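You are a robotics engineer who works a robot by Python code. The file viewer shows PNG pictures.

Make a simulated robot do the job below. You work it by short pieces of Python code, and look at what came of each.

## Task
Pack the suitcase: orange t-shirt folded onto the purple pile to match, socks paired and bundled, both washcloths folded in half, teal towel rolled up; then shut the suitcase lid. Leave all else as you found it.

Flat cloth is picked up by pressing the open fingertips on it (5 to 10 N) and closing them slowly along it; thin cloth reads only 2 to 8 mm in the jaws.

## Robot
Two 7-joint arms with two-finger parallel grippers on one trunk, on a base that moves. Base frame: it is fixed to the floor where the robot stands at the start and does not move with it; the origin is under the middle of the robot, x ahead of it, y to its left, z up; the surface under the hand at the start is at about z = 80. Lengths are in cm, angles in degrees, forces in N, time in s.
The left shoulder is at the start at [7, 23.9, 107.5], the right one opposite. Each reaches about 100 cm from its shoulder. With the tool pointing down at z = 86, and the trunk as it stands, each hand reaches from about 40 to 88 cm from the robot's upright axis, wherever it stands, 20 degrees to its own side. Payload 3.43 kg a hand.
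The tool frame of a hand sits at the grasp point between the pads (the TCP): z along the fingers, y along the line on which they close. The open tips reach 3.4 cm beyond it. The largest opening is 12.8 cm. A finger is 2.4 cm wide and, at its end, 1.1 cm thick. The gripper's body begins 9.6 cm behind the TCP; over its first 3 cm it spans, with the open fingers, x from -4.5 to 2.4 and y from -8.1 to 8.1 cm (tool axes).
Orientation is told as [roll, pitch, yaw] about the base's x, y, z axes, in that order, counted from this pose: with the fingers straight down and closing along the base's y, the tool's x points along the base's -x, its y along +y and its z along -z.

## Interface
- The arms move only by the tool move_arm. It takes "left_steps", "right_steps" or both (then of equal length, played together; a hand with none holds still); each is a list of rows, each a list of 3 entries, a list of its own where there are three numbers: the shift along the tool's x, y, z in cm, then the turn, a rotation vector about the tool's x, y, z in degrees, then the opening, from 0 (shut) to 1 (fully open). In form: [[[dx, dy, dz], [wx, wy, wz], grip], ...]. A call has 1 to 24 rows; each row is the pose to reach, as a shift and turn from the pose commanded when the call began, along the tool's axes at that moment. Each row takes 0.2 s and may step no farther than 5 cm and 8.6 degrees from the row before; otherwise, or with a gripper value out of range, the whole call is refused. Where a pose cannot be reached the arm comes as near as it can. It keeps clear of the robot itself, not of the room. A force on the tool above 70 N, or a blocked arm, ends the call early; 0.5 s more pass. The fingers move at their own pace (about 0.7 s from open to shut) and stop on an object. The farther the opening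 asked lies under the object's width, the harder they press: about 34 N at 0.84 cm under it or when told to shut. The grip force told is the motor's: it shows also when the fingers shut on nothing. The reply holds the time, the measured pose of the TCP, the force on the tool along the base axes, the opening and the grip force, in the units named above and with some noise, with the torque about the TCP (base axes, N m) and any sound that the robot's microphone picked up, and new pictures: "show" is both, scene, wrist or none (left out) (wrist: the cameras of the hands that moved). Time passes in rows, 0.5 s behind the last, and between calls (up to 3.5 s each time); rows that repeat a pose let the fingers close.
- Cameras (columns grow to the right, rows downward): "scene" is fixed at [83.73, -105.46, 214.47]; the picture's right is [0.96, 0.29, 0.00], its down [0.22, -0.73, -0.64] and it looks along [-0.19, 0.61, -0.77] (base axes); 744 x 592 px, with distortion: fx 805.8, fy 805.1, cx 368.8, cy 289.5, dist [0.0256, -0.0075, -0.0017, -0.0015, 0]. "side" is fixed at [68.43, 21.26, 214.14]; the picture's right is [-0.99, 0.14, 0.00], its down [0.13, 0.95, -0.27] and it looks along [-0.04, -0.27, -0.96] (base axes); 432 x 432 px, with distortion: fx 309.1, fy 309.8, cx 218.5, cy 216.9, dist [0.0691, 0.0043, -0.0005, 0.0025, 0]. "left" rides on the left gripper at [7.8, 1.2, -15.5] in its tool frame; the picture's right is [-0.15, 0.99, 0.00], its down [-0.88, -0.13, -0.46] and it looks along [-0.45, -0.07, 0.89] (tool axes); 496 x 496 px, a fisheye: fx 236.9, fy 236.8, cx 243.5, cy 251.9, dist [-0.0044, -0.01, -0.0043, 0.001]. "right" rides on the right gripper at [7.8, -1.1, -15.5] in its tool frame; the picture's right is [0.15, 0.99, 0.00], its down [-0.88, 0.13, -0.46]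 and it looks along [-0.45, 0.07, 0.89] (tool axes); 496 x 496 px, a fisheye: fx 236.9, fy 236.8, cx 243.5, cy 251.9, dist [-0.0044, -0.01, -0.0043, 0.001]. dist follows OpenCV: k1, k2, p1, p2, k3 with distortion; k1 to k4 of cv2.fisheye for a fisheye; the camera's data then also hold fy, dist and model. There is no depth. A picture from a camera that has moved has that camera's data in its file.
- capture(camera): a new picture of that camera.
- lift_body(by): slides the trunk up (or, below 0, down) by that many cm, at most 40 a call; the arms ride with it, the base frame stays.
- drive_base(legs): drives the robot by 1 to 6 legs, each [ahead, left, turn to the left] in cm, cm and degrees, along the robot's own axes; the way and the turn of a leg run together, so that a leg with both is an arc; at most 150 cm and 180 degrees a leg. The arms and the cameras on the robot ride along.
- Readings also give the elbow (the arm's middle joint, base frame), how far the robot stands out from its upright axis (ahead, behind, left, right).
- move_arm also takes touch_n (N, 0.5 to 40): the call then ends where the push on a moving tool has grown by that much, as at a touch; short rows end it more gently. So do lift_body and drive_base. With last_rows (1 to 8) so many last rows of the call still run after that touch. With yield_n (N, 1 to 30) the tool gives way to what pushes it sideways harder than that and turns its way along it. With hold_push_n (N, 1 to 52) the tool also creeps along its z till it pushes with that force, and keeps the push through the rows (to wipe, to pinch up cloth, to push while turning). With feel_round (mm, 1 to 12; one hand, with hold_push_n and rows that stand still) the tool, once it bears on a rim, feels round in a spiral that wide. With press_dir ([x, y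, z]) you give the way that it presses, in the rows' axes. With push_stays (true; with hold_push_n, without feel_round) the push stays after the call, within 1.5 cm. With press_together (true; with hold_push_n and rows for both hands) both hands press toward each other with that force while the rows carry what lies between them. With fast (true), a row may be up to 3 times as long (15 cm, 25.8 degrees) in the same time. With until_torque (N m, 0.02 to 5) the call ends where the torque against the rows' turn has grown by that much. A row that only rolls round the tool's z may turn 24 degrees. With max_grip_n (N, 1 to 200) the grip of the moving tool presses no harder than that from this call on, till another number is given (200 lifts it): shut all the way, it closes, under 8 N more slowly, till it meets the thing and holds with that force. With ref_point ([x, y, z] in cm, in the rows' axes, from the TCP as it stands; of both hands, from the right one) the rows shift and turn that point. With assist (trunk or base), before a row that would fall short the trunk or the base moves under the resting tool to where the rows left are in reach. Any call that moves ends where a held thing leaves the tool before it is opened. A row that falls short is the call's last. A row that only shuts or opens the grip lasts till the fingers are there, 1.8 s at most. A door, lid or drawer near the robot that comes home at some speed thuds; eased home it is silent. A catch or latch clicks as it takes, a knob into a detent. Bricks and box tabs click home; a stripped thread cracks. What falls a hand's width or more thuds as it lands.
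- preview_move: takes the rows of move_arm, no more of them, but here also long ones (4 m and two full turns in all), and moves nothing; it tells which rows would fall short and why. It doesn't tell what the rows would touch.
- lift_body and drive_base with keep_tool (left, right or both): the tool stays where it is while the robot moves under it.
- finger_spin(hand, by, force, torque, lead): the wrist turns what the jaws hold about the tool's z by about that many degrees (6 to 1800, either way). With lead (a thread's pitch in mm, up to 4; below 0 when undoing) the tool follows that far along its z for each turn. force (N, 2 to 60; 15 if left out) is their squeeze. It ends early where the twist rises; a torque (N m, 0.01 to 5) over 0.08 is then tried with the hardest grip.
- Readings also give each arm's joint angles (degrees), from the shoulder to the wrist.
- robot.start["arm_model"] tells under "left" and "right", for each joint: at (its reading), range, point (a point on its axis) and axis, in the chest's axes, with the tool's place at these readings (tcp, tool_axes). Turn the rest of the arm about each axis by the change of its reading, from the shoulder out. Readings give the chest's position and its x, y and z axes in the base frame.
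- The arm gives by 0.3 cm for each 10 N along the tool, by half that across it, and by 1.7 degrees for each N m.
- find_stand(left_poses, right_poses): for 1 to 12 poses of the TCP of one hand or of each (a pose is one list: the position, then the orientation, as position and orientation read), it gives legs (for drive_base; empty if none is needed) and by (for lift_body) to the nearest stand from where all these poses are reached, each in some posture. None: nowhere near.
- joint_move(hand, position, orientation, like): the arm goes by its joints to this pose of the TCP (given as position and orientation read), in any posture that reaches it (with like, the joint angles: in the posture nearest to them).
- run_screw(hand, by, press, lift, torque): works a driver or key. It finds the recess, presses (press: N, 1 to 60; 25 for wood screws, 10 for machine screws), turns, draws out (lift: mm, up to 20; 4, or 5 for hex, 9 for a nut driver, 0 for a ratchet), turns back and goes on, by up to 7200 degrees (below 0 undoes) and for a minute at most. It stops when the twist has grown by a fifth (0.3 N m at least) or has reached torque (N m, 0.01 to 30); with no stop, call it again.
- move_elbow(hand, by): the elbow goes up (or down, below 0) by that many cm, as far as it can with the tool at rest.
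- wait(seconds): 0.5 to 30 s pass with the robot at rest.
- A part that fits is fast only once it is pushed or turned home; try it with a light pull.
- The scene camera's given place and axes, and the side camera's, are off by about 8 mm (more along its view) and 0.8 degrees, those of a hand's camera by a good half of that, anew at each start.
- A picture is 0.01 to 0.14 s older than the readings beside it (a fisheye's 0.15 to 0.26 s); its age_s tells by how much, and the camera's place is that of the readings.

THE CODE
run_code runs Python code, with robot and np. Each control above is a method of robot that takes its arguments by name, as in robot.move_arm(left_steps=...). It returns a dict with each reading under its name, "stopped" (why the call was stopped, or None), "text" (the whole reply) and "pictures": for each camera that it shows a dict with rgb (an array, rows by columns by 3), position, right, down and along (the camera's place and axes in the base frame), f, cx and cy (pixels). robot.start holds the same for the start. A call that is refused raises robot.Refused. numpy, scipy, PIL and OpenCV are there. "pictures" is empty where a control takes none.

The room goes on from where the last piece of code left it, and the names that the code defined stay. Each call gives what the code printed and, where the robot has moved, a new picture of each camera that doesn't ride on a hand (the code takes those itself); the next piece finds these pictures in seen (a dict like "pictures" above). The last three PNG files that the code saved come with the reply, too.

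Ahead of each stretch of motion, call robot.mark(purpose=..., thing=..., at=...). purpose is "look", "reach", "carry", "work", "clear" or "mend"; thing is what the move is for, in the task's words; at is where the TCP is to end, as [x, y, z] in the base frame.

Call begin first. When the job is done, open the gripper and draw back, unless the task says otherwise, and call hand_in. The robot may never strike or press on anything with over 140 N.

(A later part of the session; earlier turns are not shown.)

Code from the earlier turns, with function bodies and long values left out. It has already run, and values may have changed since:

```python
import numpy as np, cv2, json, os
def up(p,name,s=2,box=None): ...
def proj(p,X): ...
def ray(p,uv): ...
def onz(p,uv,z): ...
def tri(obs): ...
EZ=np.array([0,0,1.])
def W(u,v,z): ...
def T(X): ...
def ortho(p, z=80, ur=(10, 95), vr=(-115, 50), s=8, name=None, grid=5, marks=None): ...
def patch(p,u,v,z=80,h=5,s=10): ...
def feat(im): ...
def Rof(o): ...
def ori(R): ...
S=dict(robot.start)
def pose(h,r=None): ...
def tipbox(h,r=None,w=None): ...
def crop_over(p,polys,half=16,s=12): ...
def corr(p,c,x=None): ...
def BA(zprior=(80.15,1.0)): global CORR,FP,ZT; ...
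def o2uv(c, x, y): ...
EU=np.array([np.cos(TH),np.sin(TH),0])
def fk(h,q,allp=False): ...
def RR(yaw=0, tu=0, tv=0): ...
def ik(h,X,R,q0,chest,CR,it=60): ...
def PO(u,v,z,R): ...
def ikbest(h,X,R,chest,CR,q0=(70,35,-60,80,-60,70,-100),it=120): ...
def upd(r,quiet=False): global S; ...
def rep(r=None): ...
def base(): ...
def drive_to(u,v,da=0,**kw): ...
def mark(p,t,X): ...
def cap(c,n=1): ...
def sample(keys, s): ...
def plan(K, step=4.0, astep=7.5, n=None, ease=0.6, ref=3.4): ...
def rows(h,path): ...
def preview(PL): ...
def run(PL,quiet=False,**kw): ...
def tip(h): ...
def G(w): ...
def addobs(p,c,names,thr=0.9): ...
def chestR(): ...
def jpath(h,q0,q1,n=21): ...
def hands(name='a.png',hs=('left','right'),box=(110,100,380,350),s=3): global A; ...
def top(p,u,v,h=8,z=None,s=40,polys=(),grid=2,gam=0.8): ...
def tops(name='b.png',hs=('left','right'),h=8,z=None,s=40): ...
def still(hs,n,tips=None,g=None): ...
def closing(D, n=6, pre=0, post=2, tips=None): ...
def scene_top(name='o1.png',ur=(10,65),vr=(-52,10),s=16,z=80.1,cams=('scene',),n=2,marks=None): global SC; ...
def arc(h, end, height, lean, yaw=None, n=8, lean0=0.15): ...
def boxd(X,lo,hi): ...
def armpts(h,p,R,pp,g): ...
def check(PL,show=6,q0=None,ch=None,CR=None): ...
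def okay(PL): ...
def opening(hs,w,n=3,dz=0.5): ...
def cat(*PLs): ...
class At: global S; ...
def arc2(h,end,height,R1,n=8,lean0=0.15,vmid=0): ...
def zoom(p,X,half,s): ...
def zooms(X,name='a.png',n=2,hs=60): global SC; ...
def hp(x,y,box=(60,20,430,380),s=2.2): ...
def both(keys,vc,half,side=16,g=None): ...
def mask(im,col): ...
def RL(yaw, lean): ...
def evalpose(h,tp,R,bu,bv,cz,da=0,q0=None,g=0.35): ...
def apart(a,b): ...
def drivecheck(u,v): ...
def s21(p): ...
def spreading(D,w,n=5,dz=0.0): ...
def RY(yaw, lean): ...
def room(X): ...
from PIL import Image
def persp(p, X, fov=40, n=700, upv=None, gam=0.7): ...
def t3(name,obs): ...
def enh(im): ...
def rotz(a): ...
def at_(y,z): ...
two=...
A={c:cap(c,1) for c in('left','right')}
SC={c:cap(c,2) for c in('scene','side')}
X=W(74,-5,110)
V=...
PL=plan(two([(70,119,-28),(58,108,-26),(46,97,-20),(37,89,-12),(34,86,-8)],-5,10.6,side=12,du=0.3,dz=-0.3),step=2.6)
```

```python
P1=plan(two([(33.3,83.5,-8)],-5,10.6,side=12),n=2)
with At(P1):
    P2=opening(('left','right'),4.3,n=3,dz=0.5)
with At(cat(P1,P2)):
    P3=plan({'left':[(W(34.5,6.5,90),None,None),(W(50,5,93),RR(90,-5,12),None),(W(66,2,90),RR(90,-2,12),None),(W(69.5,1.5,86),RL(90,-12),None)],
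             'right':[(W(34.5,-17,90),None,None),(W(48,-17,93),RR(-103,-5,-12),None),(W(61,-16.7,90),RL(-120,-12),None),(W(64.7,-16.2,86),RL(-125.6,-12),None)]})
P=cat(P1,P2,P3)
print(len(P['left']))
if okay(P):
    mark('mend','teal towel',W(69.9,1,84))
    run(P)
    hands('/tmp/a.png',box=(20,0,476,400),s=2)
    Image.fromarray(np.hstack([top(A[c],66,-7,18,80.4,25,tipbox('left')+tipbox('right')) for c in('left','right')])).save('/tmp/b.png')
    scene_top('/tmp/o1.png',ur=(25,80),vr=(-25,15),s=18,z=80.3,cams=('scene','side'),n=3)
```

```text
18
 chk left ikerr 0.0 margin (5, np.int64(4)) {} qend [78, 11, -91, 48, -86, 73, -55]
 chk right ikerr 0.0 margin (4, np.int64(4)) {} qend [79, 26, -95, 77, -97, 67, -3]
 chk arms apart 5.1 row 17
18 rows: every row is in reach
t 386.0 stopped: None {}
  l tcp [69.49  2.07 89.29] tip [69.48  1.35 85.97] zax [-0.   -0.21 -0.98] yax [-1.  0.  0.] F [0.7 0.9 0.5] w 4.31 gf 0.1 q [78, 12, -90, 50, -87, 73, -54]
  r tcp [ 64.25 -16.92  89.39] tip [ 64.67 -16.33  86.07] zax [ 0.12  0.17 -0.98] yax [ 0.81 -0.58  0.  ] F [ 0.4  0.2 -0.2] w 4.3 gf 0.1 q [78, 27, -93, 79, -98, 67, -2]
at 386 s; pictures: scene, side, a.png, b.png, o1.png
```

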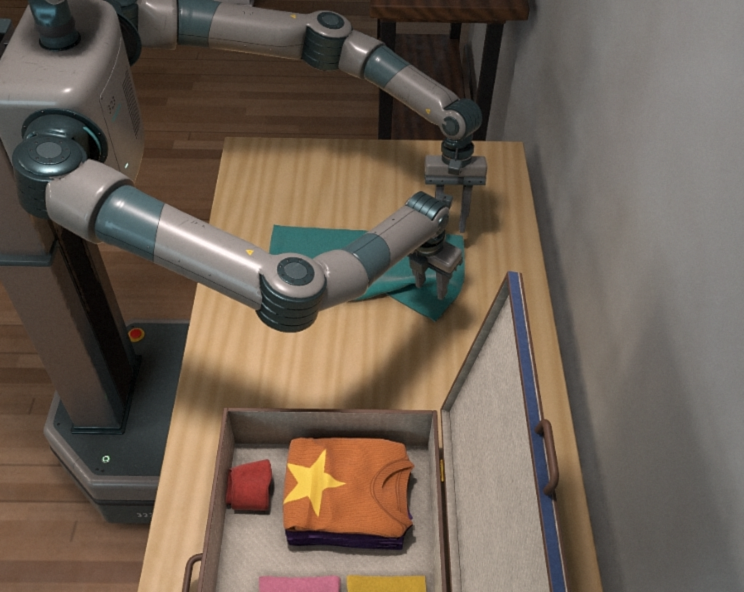

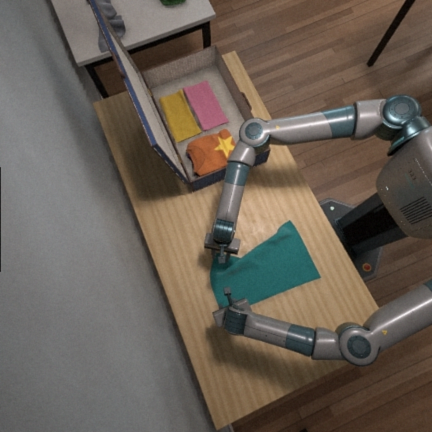

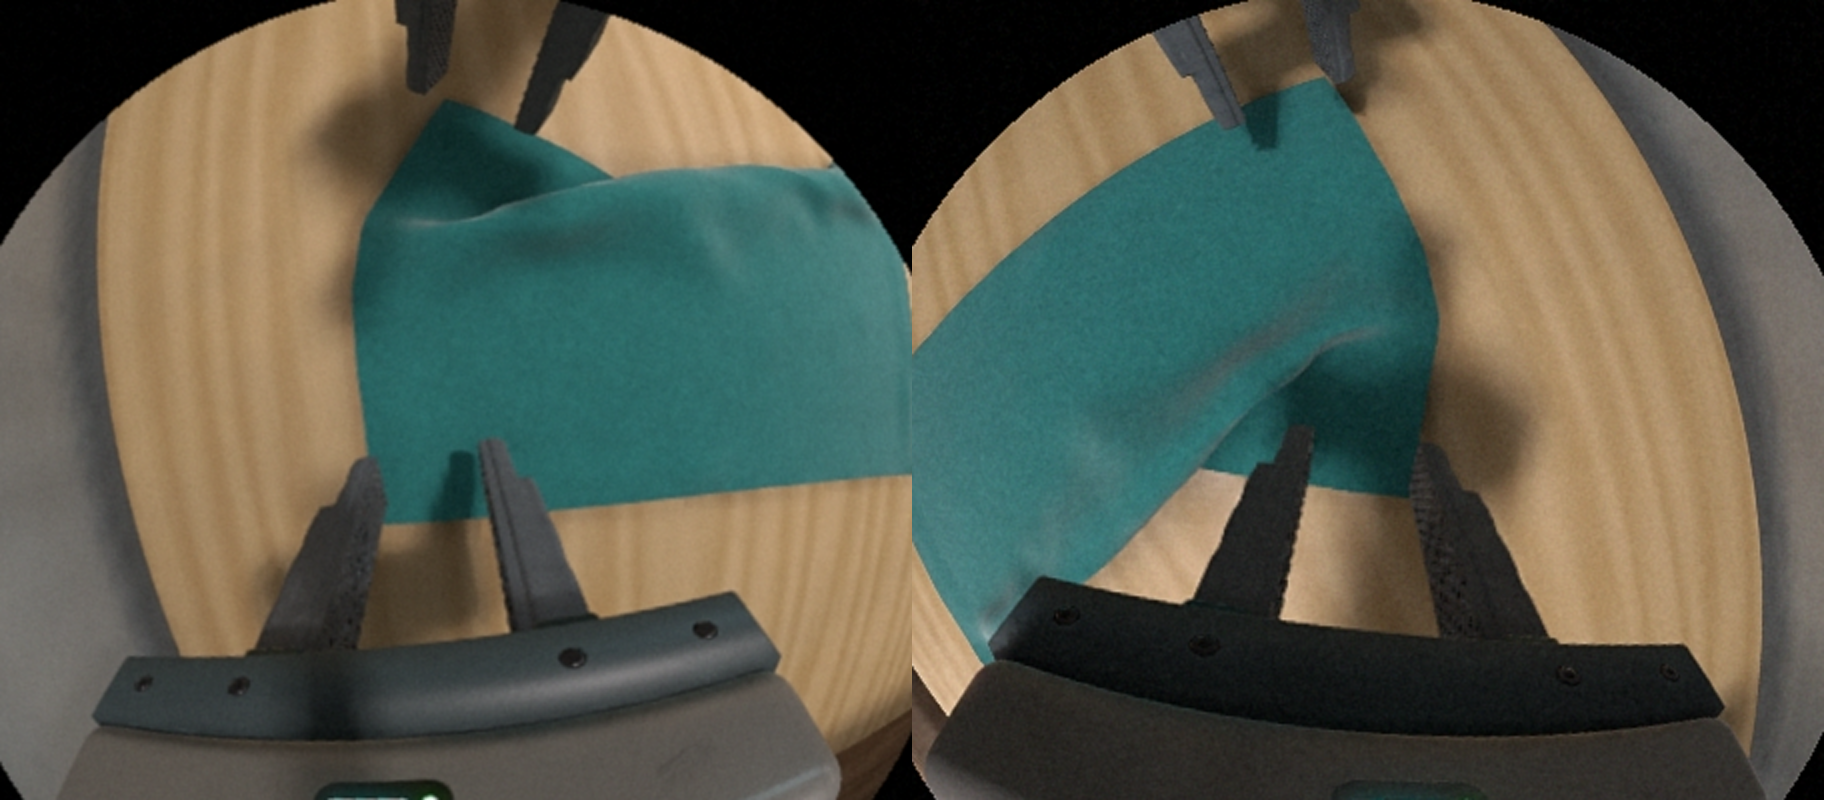

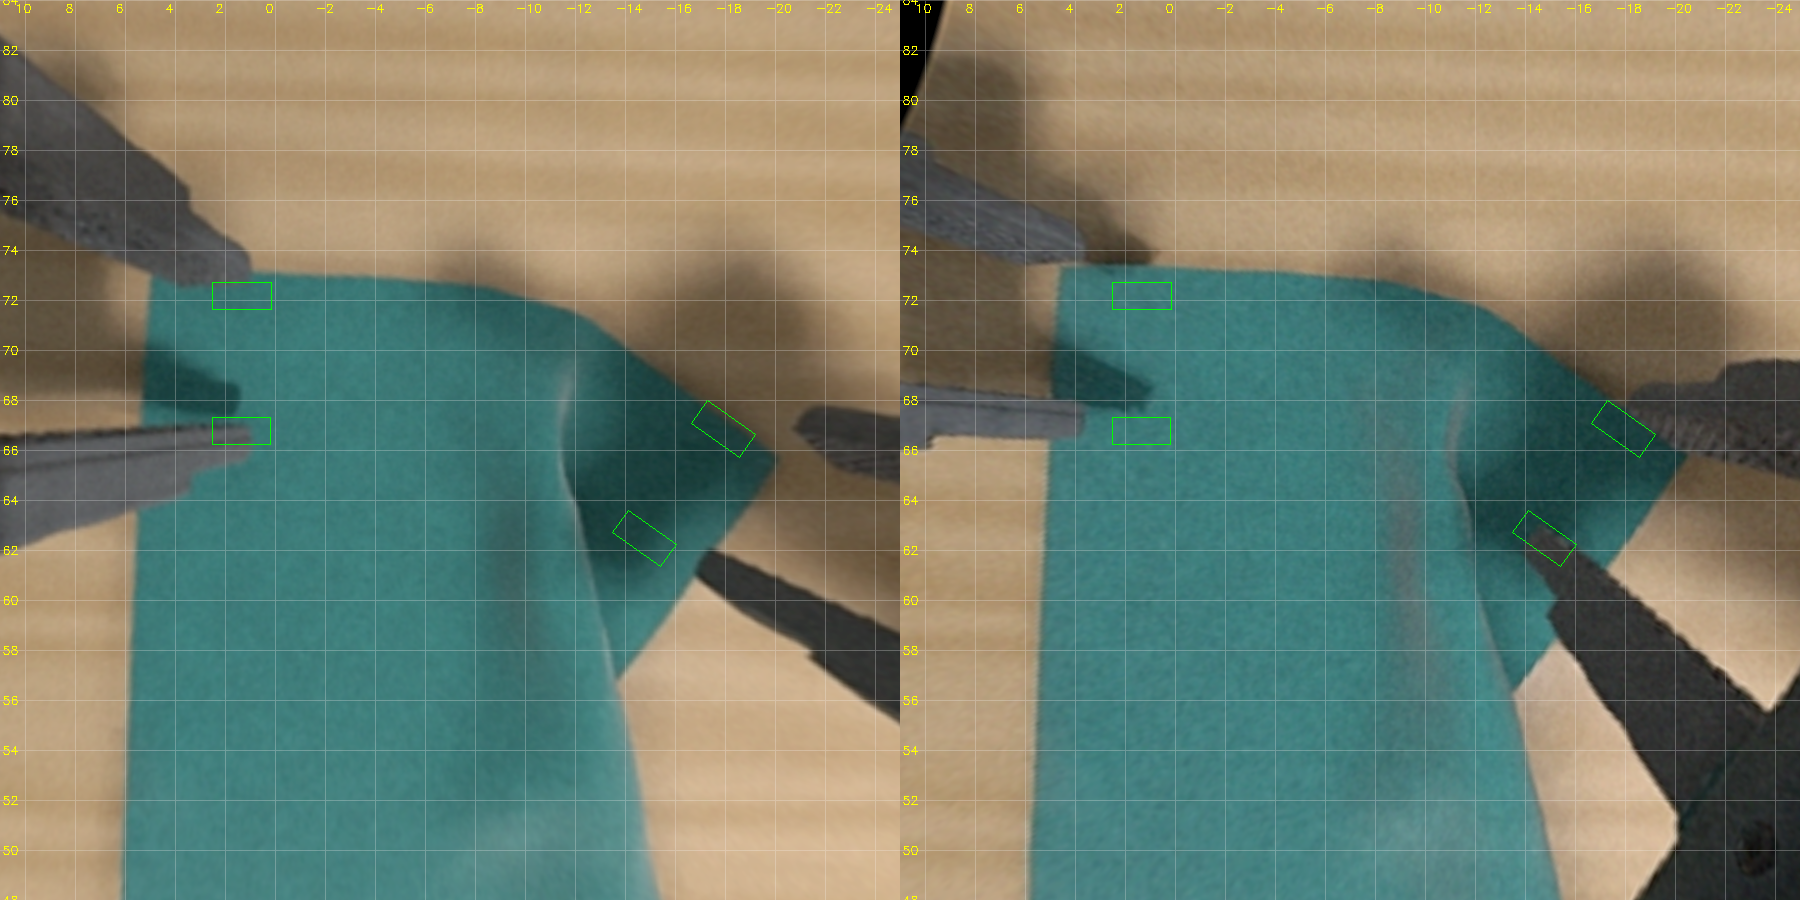

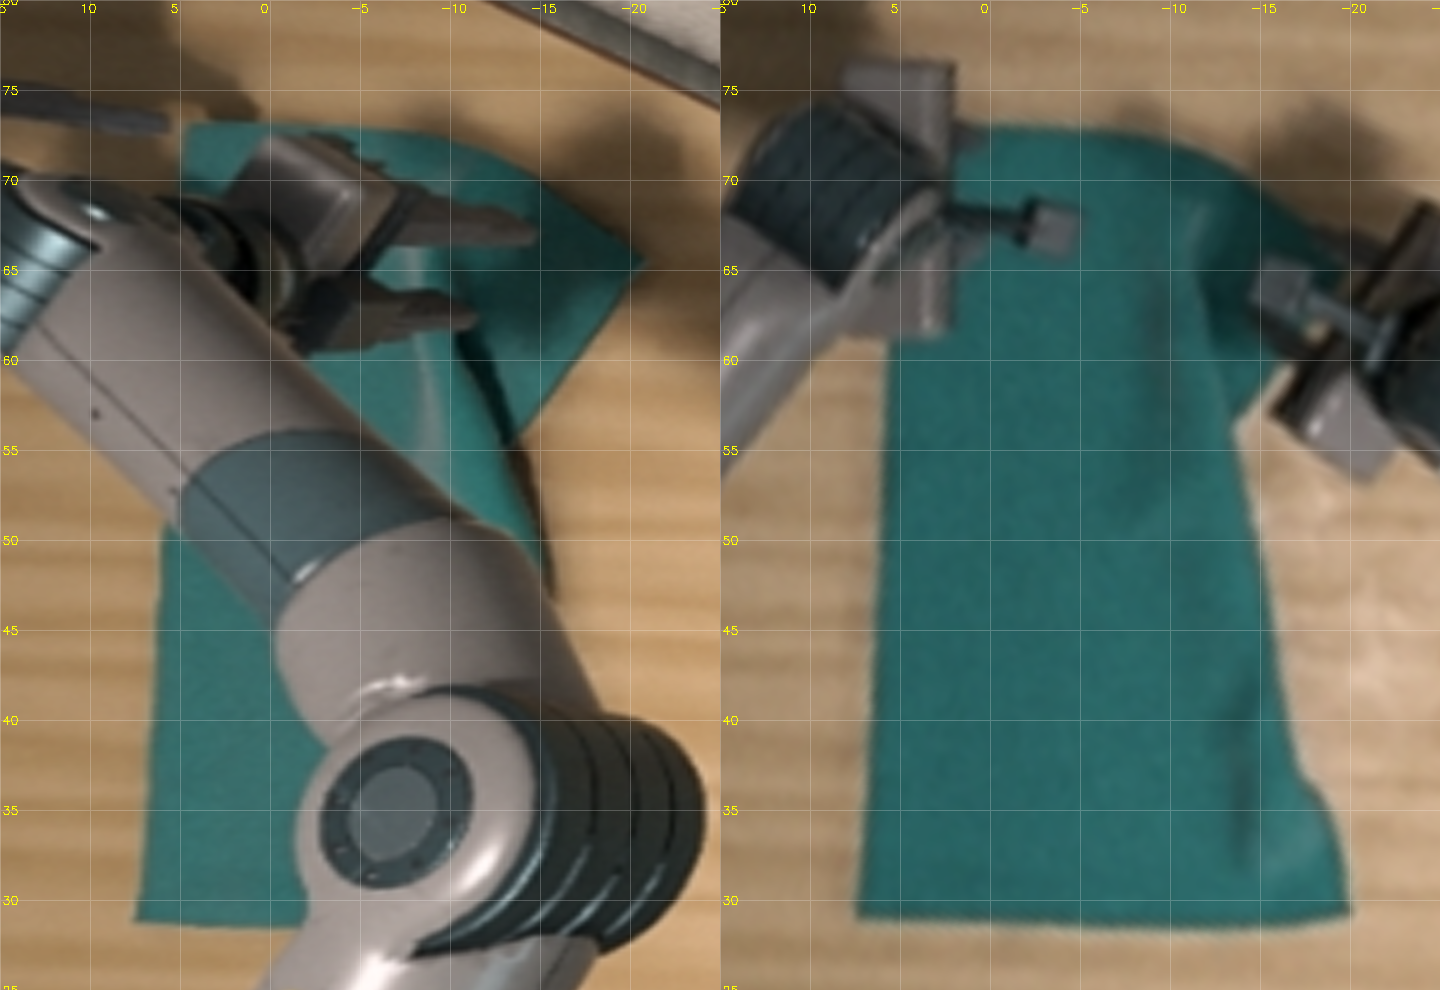

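```python
Rl=RL(90,-12);Rr=RL(-125.6,-12)
P1=plan({'left':[(W(69.2,1.0,81.2),Rl,None)],'right':[(W(65.0,-15.7,81.2),Rr,None)]},n=4)
run(P1)
P0=still(('left','right'),3,tips={'left':W(69.2,0.9,80.85),'right':W(65.05,-15.6,80.85)})
with At(P0):
    P2=plan({'left':[(W(69.2,0.9,80.85),Rl,None)]*3,'right':[(W(66,-17.7,80.85),RL(-114,-12),None),(W(67.6,-19.1,80.85),RL(-102,-12),None),(W(69.5,-19.4,80.85),RL(-92,-12),None)]},n=10)
P=cat(P0,P2)
if okay(P):
    mark('mend','teal towel',P['right'][-1][0])
    run(P,hold_push_n=3)
    hands('/tmp/a.png',box=(20,0,476,400),s=2)
    scene_top('/tmp/o1.png',ur=(25,80),vr=(-27,13),s=18,z=80.3,cams=('scene','side'),n=3)
```

```text
t 388.1 stopped: None {}
  l tcp [69.25  1.73 84.51] tip [69.25  1.02 81.18] zax [-0.   -0.21 -0.98] yax [-1.  0. -0.] F [0.1 0.3 0.3] w 4.31 gf 0.0 q [75, 10, -91, 46, -88, 70, -56]
  r tcp [ 64.66 -16.26  84.47] tip [ 65.09 -15.71  81.14] zax [ 0.12  0.16 -0.98] yax [ 0.81 -0.58  0.01] F [ 0.5  0.4 -0.2] w 4.3 gf 0.0 q [76, 24, -96, 74, -100, 63, -3]
 chk left ikerr 0.0 margin (32, np.int64(2)) {} qend [74, 9, -91, 44, -88, 70, -57]
 chk right ikerr 0.0 margin (41, np.int64(2)) {} qend [75, 18, -91, 48, -86, 69, -60]
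 chk arms apart 3.6 row 0
13 rows: every row is in reach
t 391.4 stopped: None {}
  l tcp [69.18  1.52 83.98] tip [69.18  0.81 80.65] zax [-0.   -0.21 -0.98] yax [-1.  0. -0.] F [0.3 0.9 2.9] w 4.31 gf 0.0 q [74, 10, -91, 45, -88, 69, -57]
  r tcp [ 69.51 -19.97  83.89] tip [ 69.52 -19.25  80.57] zax [ 0.    0.21 -0.98] yax [ 1.   -0.04 -0.  ] F [-1.6  1.3  4.6] w 4.31 gf 0.2 q [74, 18, -91, 48, -87, 69, -60]
at 391 s; pictures: scene, side, a.png, o1.png
```

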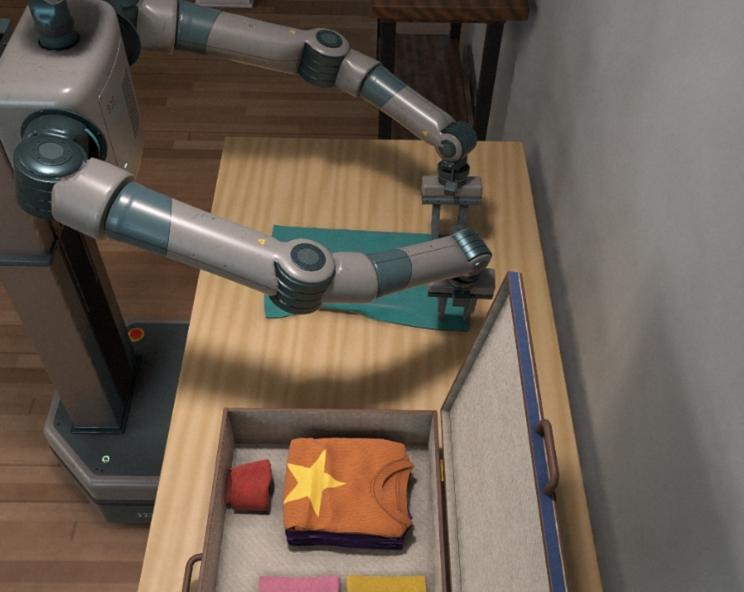

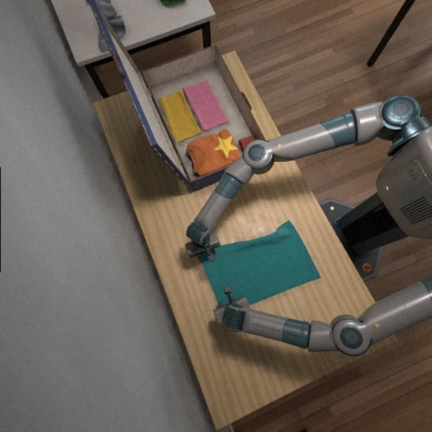

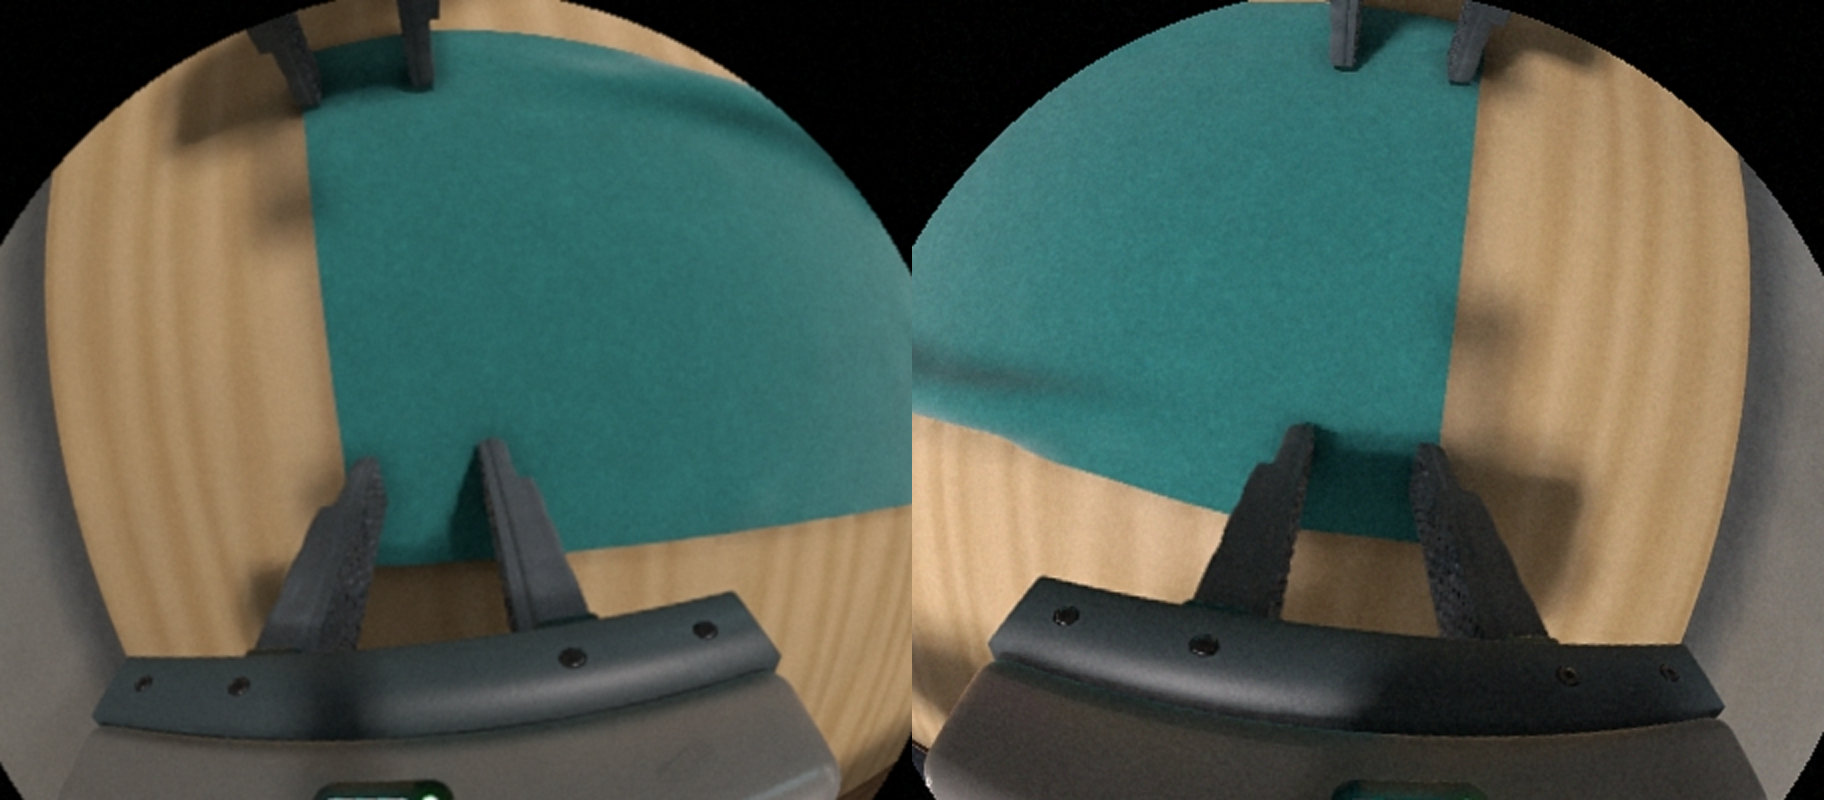

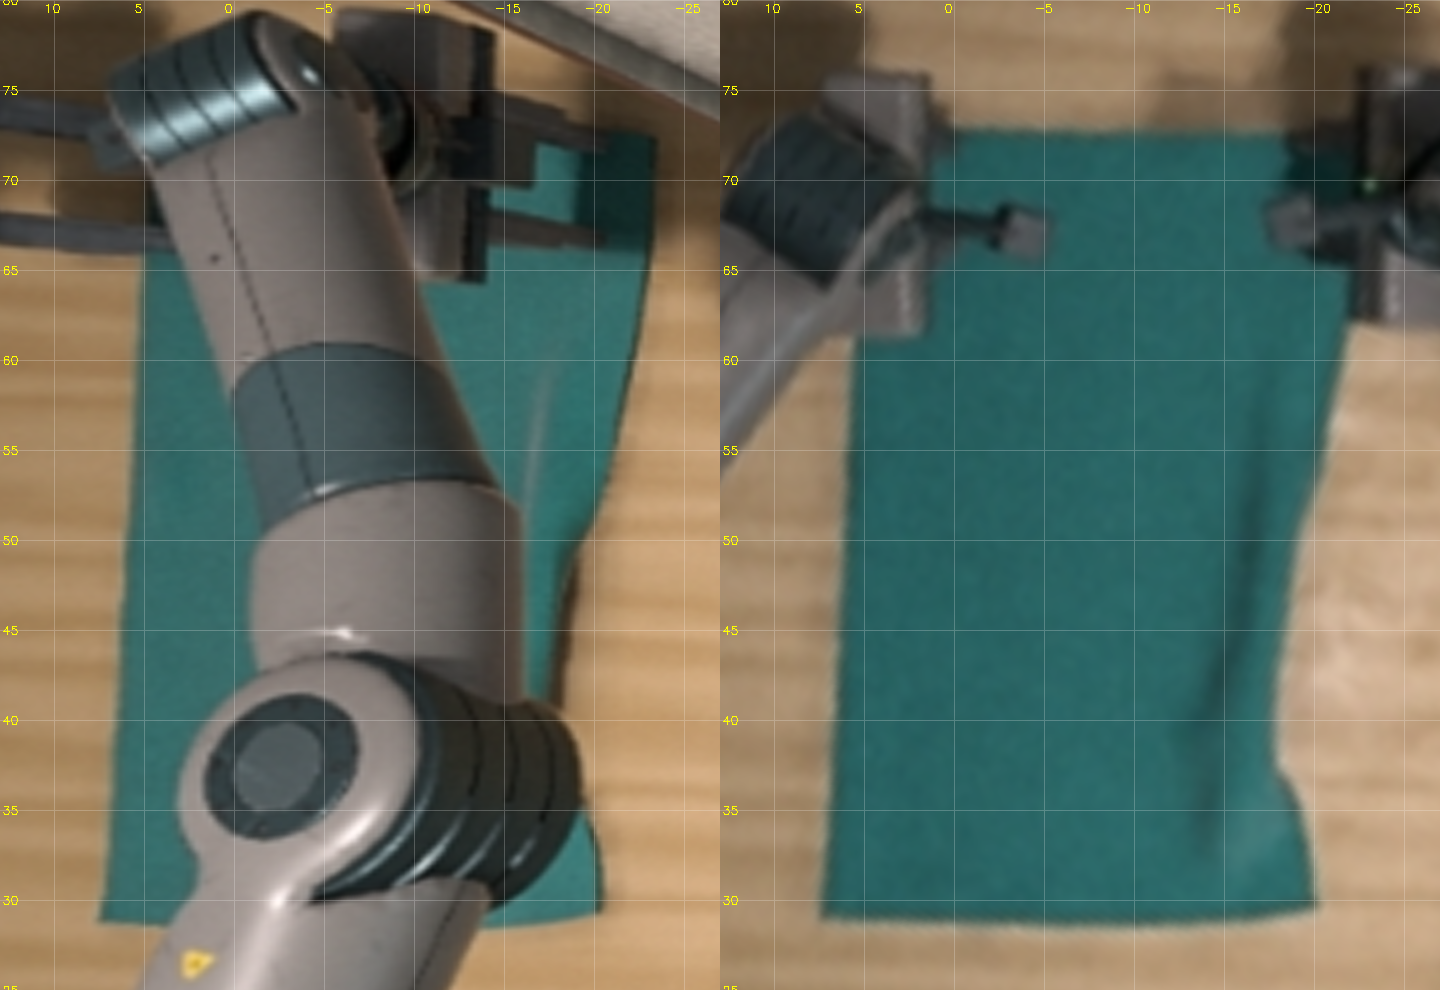

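```python
l0=tip('left');r0=tip('right')
P=plan({'left':[(W(l0[0]+1.0,l0[1]+2,l0[2]),None,None),(W(l0[0]+2.6,l0[1]+5,l0[2]),None,None)],'right':[(W(r0[0]+2.0,r0[1]+1.8,r0[2]),None,None),(W(r0[0]+3.8,r0[1]+4.8,r0[2]),None,None)]},n=8)
if okay(P):
    mark('mend','teal towel',P['right'][-1][0])
    run(P,hold_push_n=3)
    hands('/tmp/a.png',box=(20,0,476,400),s=2)
    scene_top('/tmp/o1.png',ur=(25,80),vr=(-25,15),s=18,z=80.3,cams=('scene','side'),n=3)
```

```text
chk left ikerr 0.0 margin (30, np.int64(4)) {} qend [74, 8, -89, 32, -86, 71, -69]
 chk right ikerr 0.1 margin (9, np.int64(4)) {} qend [74, -1, -88, 11, -83, 72, -79]
 chk arms apart 7.2 row 0
8 rows: right hand would fall short: row 8 (row 8: the arm is stretched; short by 0.4 cm and 0.0 degrees; the last pose is in reach with the trunk moved by -5.0 cm; with assist the robot looks for a place from which the rows are in reach)
at 391 s; pictures: scene, side
```

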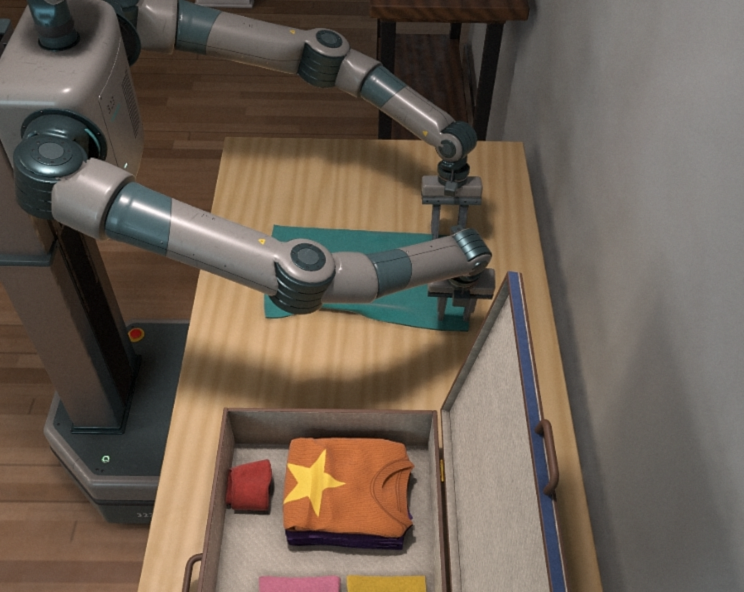

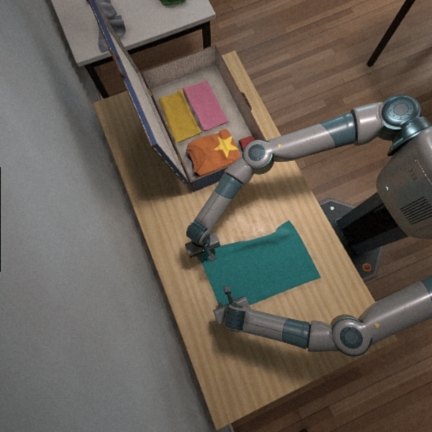

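```python
P=plan({'left':[(W(l0[0]+0.5,l0[1]+1.7,l0[2]),None,None),(W(l0[0]+1.6,l0[1]+4,l0[2]),None,None)],'right':[(W(r0[0]+1.6,r0[1]+1.5,r0[2]),None,None),(W(r0[0]+2.8,r0[1]+3.8,r0[2]),None,None)]},n=8)
if okay(P):
    mark('mend','teal towel',P['right'][-1][0])
    run(P,hold_push_n=3)
    hands('/tmp/a.png',box=(20,0,476,400),s=2)
    scene_top('/tmp/o1.png',ur=(25,80),vr=(-25,15),s=18,z=80.3,cams=('scene','side'),n=3)
```

```text
chk left ikerr 0.0 margin (32, np.int64(2)) {} qend [74, 10, -90, 38, -87, 71, -64]
 chk right ikerr 0.0 margin (26, np.int64(4)) {} qend [74, 7, -89, 28, -85, 71, -69]
 chk arms apart 7.2 row 0
8 rows: every row is in reach
t 393.5 stopped: None {}
  l tcp [70.76  5.26 83.91] tip [70.76  4.55 80.58] zax [-0.   -0.21 -0.98] yax [-1.  0.  0.] F [-0.1 -1.5  6.9] w 4.31 gf 0.1 q [74, 10, -90, 40, -87, 70, -63]
  r tcp [ 72.43 -16.28  84.03] tip [ 72.43 -15.56  80.71] zax [ 0.    0.21 -0.98] yax [ 1.   -0.03 -0.01] F [0.2 0.5 0.8] w 4.3 gf 0.1 q [75, 8, -89, 30, -85, 71, -68]
at 393 s; pictures: scene, side, a.png, o1.png
```

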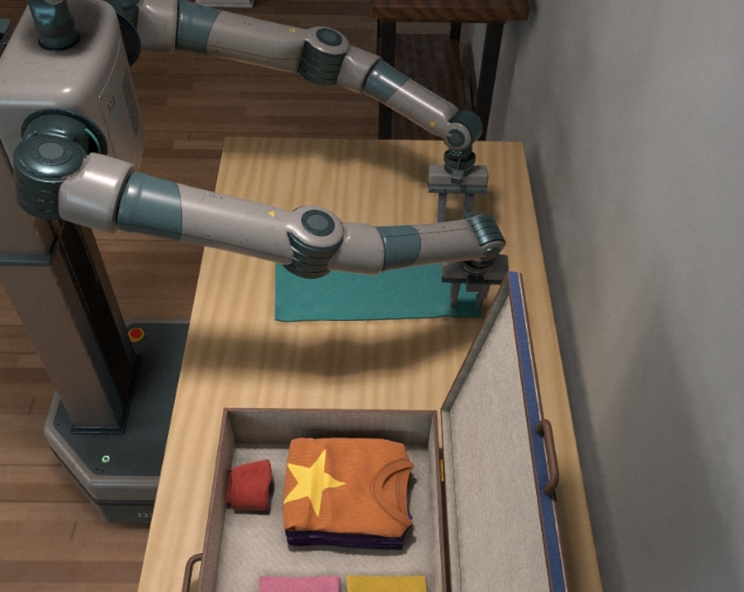

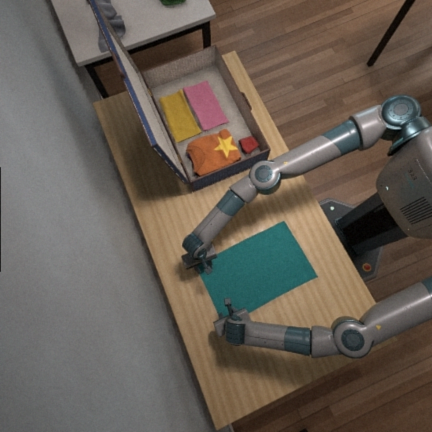

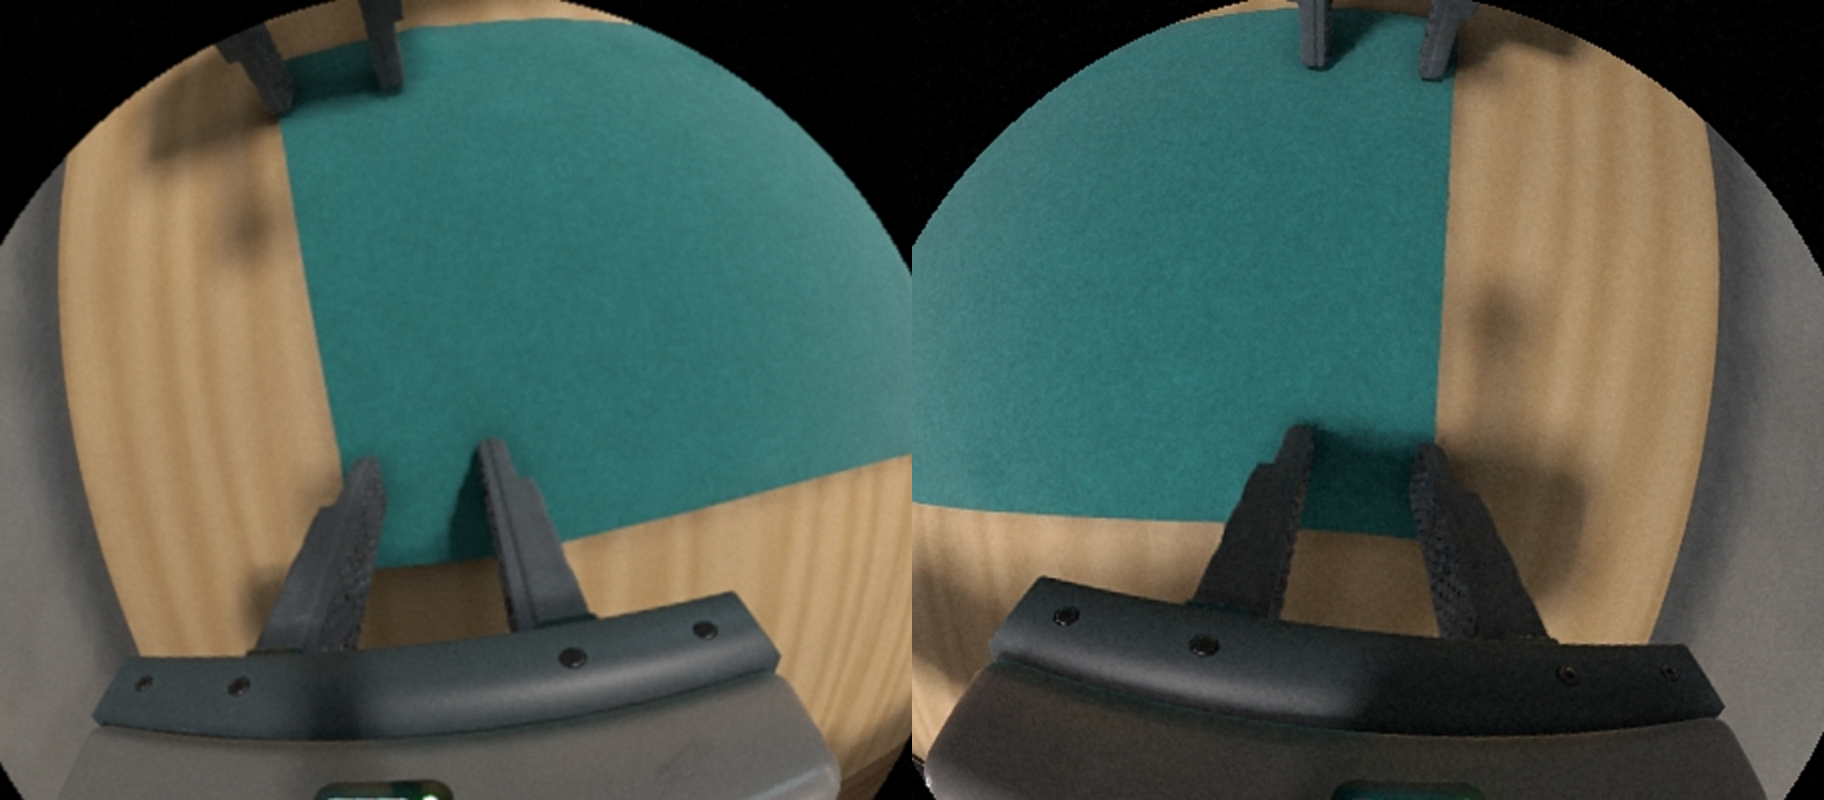

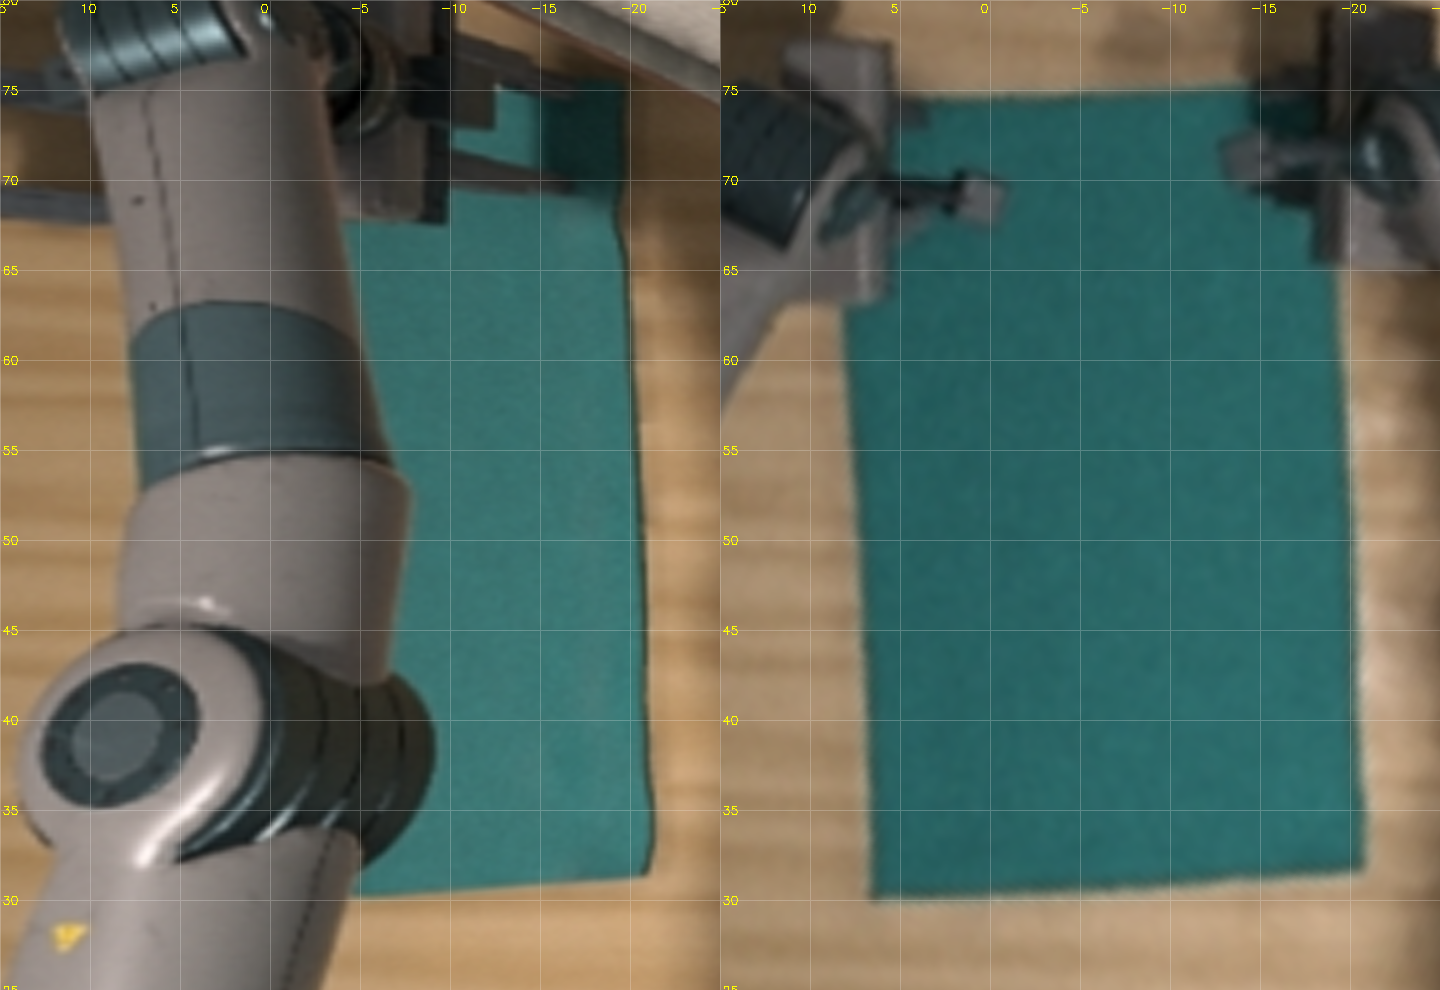

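```python
b=base()[0];print(b,S['chest position'])
def chain(h,L,bu,bv,cz):
    q=S[h+'_joint angles'];out=[]
    for tp,R in L:
        q,e,D,X,r,mg=evalpose(h,tp,R,bu,bv,cz,q0=q)
        out.append((tp,round(e,1),mg,np.round(q).astype(int).tolist(),round(float((X[:,2]-r).min()),1),{k:v for k,v in D.items() if v<6}))
    return out
for cz in (127.4,115):
  for h,sg in(('left',1),('right',-1)):
    L=[((60,-6+sg*10,88),RR(sg*90,-40,sg*12)),((64,-6+sg*10,88),RL(sg*140,-55))]+[((u,-6+sg*9,83),RL(sg*172,-75)) for u in(74,62,50,44,38)]
    print(cz,h)
    for o in chain(h,L,b[0],b[1],cz): print('  ',o)
```

```text
[-7.30862576 -4.76541598] [-5.46, -6.49, 127.33]
127.4 left
   ((60, 4, 88), np.float64(0.0), (12, 5), [74, 35, -101, 112, -152, 64, 6], 87.2, {})
   ((64, 4, 88), np.float64(0.0), (17, 5), [56, 42, -79, 103, -147, 34, 38], 88.7, {})
   ((74, 3, 83), np.float64(2.3), (1, 2), [18, -22, 15, 81, -163, 25, -44], 82.0, {})
   ((62, 3, 83), np.float64(2.4), (1, 2), [0, -22, 7, 101, -163, 30, -41], 81.1, {})
   ((50, 3, 83), np.float64(1.0), (1, 2), [-18, -22, 0, 116, -163, 28, -40], 82.0, {})
   ((44, 3, 83), np.float64(0.0), (1, 5), [-27, -22, -4, 122, -163, 25, -40], 82.0, {})
   ((38, 3, 83), np.float64(0.0), (3, 5), [-36, -19, -8, 126, -161, 20, -40], 82.0, {})
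127.4 right
   ((60, -16, 88), np.float64(0.0), (12, 5), [74, 38, -100, 113, -152, 62, 4], 87.2, {})
   ((64, -16, 88), np.float64(0.0), (19, 5), [56, 45, -80, 103, -145, 31, 35], 88.7, {})
   ((74, -15, 83), np.float64(0.0), (1, 5), [17, -20, 13, 82, -163, 27, -42], 82.0, {})
   ((62, -15, 83), np.float64(0.0), (1, 2), [0, -22, 8, 102, -163, 31, -40], 81.1, {})
   ((50, -15, 83), np.float64(0.0), (2, 2), [-17, -21, 1, 117, -161, 30, -39], 81.7, {})
   ((44, -15, 83), np.float64(0.0), (4, 5), [-26, -19, -2, 123, -160, 26, -39], 82.0, {})
   ((38, -15, 83), np.float64(0.0), (6, 5), [-35, -16, -5, 127, -158, 22, -40], 82.0, {})
115 left
   ((60, 4, 88), np.float64(0.0), (25, 4), [87, 36, -98, 119, -138, 69, 4], 87.2, {})
   ((64, 4, 88), np.float64(0.0), (28, 5), [68, 45, -79, 111, -136, 43, 38], 88.7, {})
   ((74, 3, 83), np.float64(7.8), (1, 2), [21, -22, 13, 97, -163, 43, -34], 72.5, {})
   ((62, 3, 83), np.float64(5.9), (1, 2), [4, -22, 5, 118, -163, 49, -34], 69.1, {})
   ((50, 3, 83), np.float64(5.4), (1, 2), [-14, -22, -2, 134, -163, 50, -37], 69.3, {})
   ((44, 3, 83), np.float64(5.6), (1, 2), [-25, -22, -6, 140, -163, 47, -39], 71.2, {})
   ((38, 3, 83), np.float64(6.6), (1, 2), [-36, -22, -10, 143, -163, 42, -42], 74.7, {})
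115 right
   ((60, -16, 88), np.float64(0.0), (24, 4), [87, 40, -98, 120, -137, 68, 2], 87.2, {})
   ((64, -16, 88), np.float64(0.0), (31, 5), [69, 48, -80, 111, -133, 40, 35], 88.7, {})
   ((74, -15, 83), np.float64(6.1), (1, 2), [22, -22, 15, 98, -163, 45, -36], 72.6, {})
   ((62, -15, 83), np.float64(4.8), (1, 2), [5, -22, 7, 119, -163, 51, -34], 69.2, {})
   ((50, -15, 83), np.float64(3.9), (1, 2), [-13, -22, 1, 135, -163, 51, -36], 69.1, {})
   ((44, -15, 83), np.float64(3.7), (1, 2), [-23, -22, -3, 141, -163, 49, -37], 70.7, {})
   ((38, -15, 83), np.float64(6.2), (1, 2), [-34, -22, -6, 143, -163, 44, -39], 74.0, {})
at 393 s; pictures: none, as the robot has not moved
```

```python
def Rrail(sg,slope,inw,kind):
    # fingers point +u, turned inward by inw, sloping down; kind 'side': jaws side by side, camera up; 'edge': jaws one above the other, camera inward
    R=RL(sg*180,-(90-slope)) if kind=='side' else RR(sg*90,-(90-slope),0)
    return rotz(-sg*inw)@R
for kind,z in(('side',83),('edge',91)):
 for cz in (127.4,140):
  for inw in(15,30,45):
    h,sg='left',1
    L=[((60,-6+sg*10,88),RR(sg*90,-40,sg*20))]+[((u,-6+sg*6,z),Rrail(sg,15 if kind=='side' else 10,inw,kind)) for u in(74,62,50,38)]
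    print(kind,cz,inw)
    for o in chain(h,L,b[0],b[1],cz)[1:]: print('  ',o[0][0],float(o[1]),o[2],o[3],o[4])
```

```text
side 127.4 15
   74 0.0 (1, 5) [17, -15, 2, 80, -163, 26, -33] 82.0
   62 0.0 (1, 5) [1, -18, 0, 101, -163, 31, -36] 80.3
   50 0.0 (1, 5) [-16, -17, -5, 116, -163, 30, -37] 80.9
   38 0.0 (2, 5) [-34, -13, -12, 125, -162, 23, -37] 82.0
side 127.4 30
   74 0.0 (1, 5) [31, 18, -44, 76, -163, 15, 17] 82.0
   62 0.0 (1, 5) [11, 16, -29, 99, -163, 25, 3] 80.6
   50 0.0 (1, 5) [-7, 12, -22, 115, -163, 29, -8] 78.8
   38 0.0 (1, 5) [-25, 11, -20, 126, -163, 25, -17] 81.3
side 127.4 45
   74 0.0 (18, 5) [52, 28, -81, 67, -146, -7, 27] 82.0
   62 0.0 (14, 5) [30, 34, -58, 93, -150, 8, 14] 82.0
   50 0.0 (6, 5) [9, 35, -44, 111, -158, 16, 9] 82.0
   38 0.0 (2, 5) [-11, 34, -35, 124, -162, 18, 2] 82.0
side 140 15
   74 0.0 (1, 5) [22, -5, -14, 53, -163, 0, -16] 82.0
   62 0.0 (1, 5) [3, -6, -11, 78, -163, 8, -23] 82.0
   50 0.0 (1, 5) [-13, -6, -12, 94, -163, 8, -27] 82.0
   38 0.0 (1, 5) [-28, -4, -15, 103, -163, 2, -28] 82.0
side 140 30
   74 0.0 (1, 5) [32, 12, -50, 49, -163, -8, 16] 82.0
   62 0.0 (1, 5) [12, 15, -36, 76, -163, 4, 3] 82.0
   50 0.0 (1, 5) [-5, 15, -29, 93, -163, 7, -7] 82.0
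   38 0.0 (1, 5) [-21, 15, -26, 104, -163, 4, -14] 82.0
side 140 45
   74 0.0 (21, 5) [49, 14, -94, 33, -143, -30, 31] 82.0
   62 0.0 (28, 5) [33, 28, -73, 70, -136, -13, 2] 82.0
   50 0.0 (27, 5) [11, 32, -54, 89, -137, -4, -13] 82.0
   38 0.0 (22, 5) [-7, 32, -44, 101, -142, -2, -20] 82.0
edge 127.4 15
   74 0.0 (1, 5) [18, -18, 3, 89, -163, 31, -125] 83.1
   62 0.0 (1, 5) [1, -21, 0, 109, -163, 37, -128] 81.1
   50 0.0 (2, 5) [-16, -21, -6, 124, -162, 36, -129] 81.6
   38 0.0 (4, 5) [-35, -17, -13, 135, -160, 28, -131] 85.3
edge 127.4 30
   74 0.0 (1, 5) [30, 19, -39, 86, -163, 19, -74] 85.3
   62 0.0 (1, 5) [11, 16, -27, 107, -163, 30, -87] 80.8
   50 0.0 (1, 5) [-6, 12, -21, 124, -163, 34, -97] 78.7
   38 0.0 (1, 5) [-25, 10, -19, 136, -163, 31, -106] 81.1
edge 127.4 45
   74 0.0 (1, 5) [51, 32, -73, 77, -163, -2, -48] 85.3
   62 0.0 (1, 5) [32, 38, -57, 101, -163, 11, -60] 85.3
   50 0.0 (1, 5) [11, 38, -43, 119, -163, 19, -71] 85.3
   38 0.0 (1, 5) [-11, 35, -33, 133, -163, 22, -84] 85.1
edge 140 15
   74 0.0 (1, 5) [18, -6, -11, 68, -163, 8, -109] 85.3
   62 0.0 (1, 5) [1, -8, -10, 90, -163, 13, -115] 85.3
   50 0.0 (1, 5) [-16, -8, -12, 105, -163, 12, -118] 85.3
   38 0.0 (1, 5) [-31, -5, -16, 114, -163, 5, -120] 85.3
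edge 140 30
   74 0.0 (1, 5) [29, 15, -43, 65, -163, 0, -77] 85.3
   62 0.0 (1, 5) [10, 16, -32, 88, -163, 9, -88] 85.3
   50 0.0 (1, 5) [-7, 15, -26, 104, -163, 11, -97] 85.3
   38 0.0 (1, 5) [-24, 15, -24, 115, -163, 7, -104] 85.3
edge 140 45
   74 0.0 (1, 5) [45, 22, -73, 54, -163, -19, -55] 85.3
   62 0.0 (1, 5) [27, 31, -59, 82, -163, -6, -67] 85.3
   50 0.0 (1, 5) [8, 34, -47, 100, -163, 1, -78] 85.3
   38 0.0 (1, 5) [-11, 34, -39, 112, -163, 2, -89] 85.3
at 393 s; pictures: none, as the robot has not moved
```

```python
def outline(p,ur,vr,z,s=20):
    im=ortho(p,z=z,ur=ur,vr=vr,s=s,grid=0);return mask(im,'teal')&(im[...,1].astype(int)-im[...,0]>25)
def edges(p,vs,ur,z=80.4,s=20):
    out=[]
    for v in vs:
        m=outline(p,ur,(v-0.5,v+0.5),z,s).mean(1)>0.5;i=np.nonzero(m)[0]
        out.append((v,round(ur[0]+(len(m)-i.max())/s,2),round(ur[1]-i.min()/s,2)) if len(i) else (v,None))
    return out
for c in('left','right'): print(c,edges(A[c],[2,-1,-5,-9,-12],(66,80)))
Image.fromarray(np.hstack([top(A[c],68,-5.5,17,80.4,26,tipbox('left')+tipbox('right')) for c in('left','right')])).save('/tmp/b.png')
```

```text
left [(2, np.float64(66.05), np.float64(74.5)), (-1, np.float64(66.05), np.float64(74.6)), (-5, np.float64(66.05), np.float64(74.75)), (-9, np.float64(66.05), np.float64(74.95)), (-12, np.float64(66.05), np.float64(75.15))]
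right [(2, np.float64(66.05), np.float64(74.65)), (-1, np.float64(66.05), np.float64(74.7)), (-5, np.float64(66.05), np.float64(74.85)), (-9, np.float64(66.05), np.float64(75.05)), (-12, np.float64(66.05), np.float64(75.25))]
at 393 s; pictures: b.png
```

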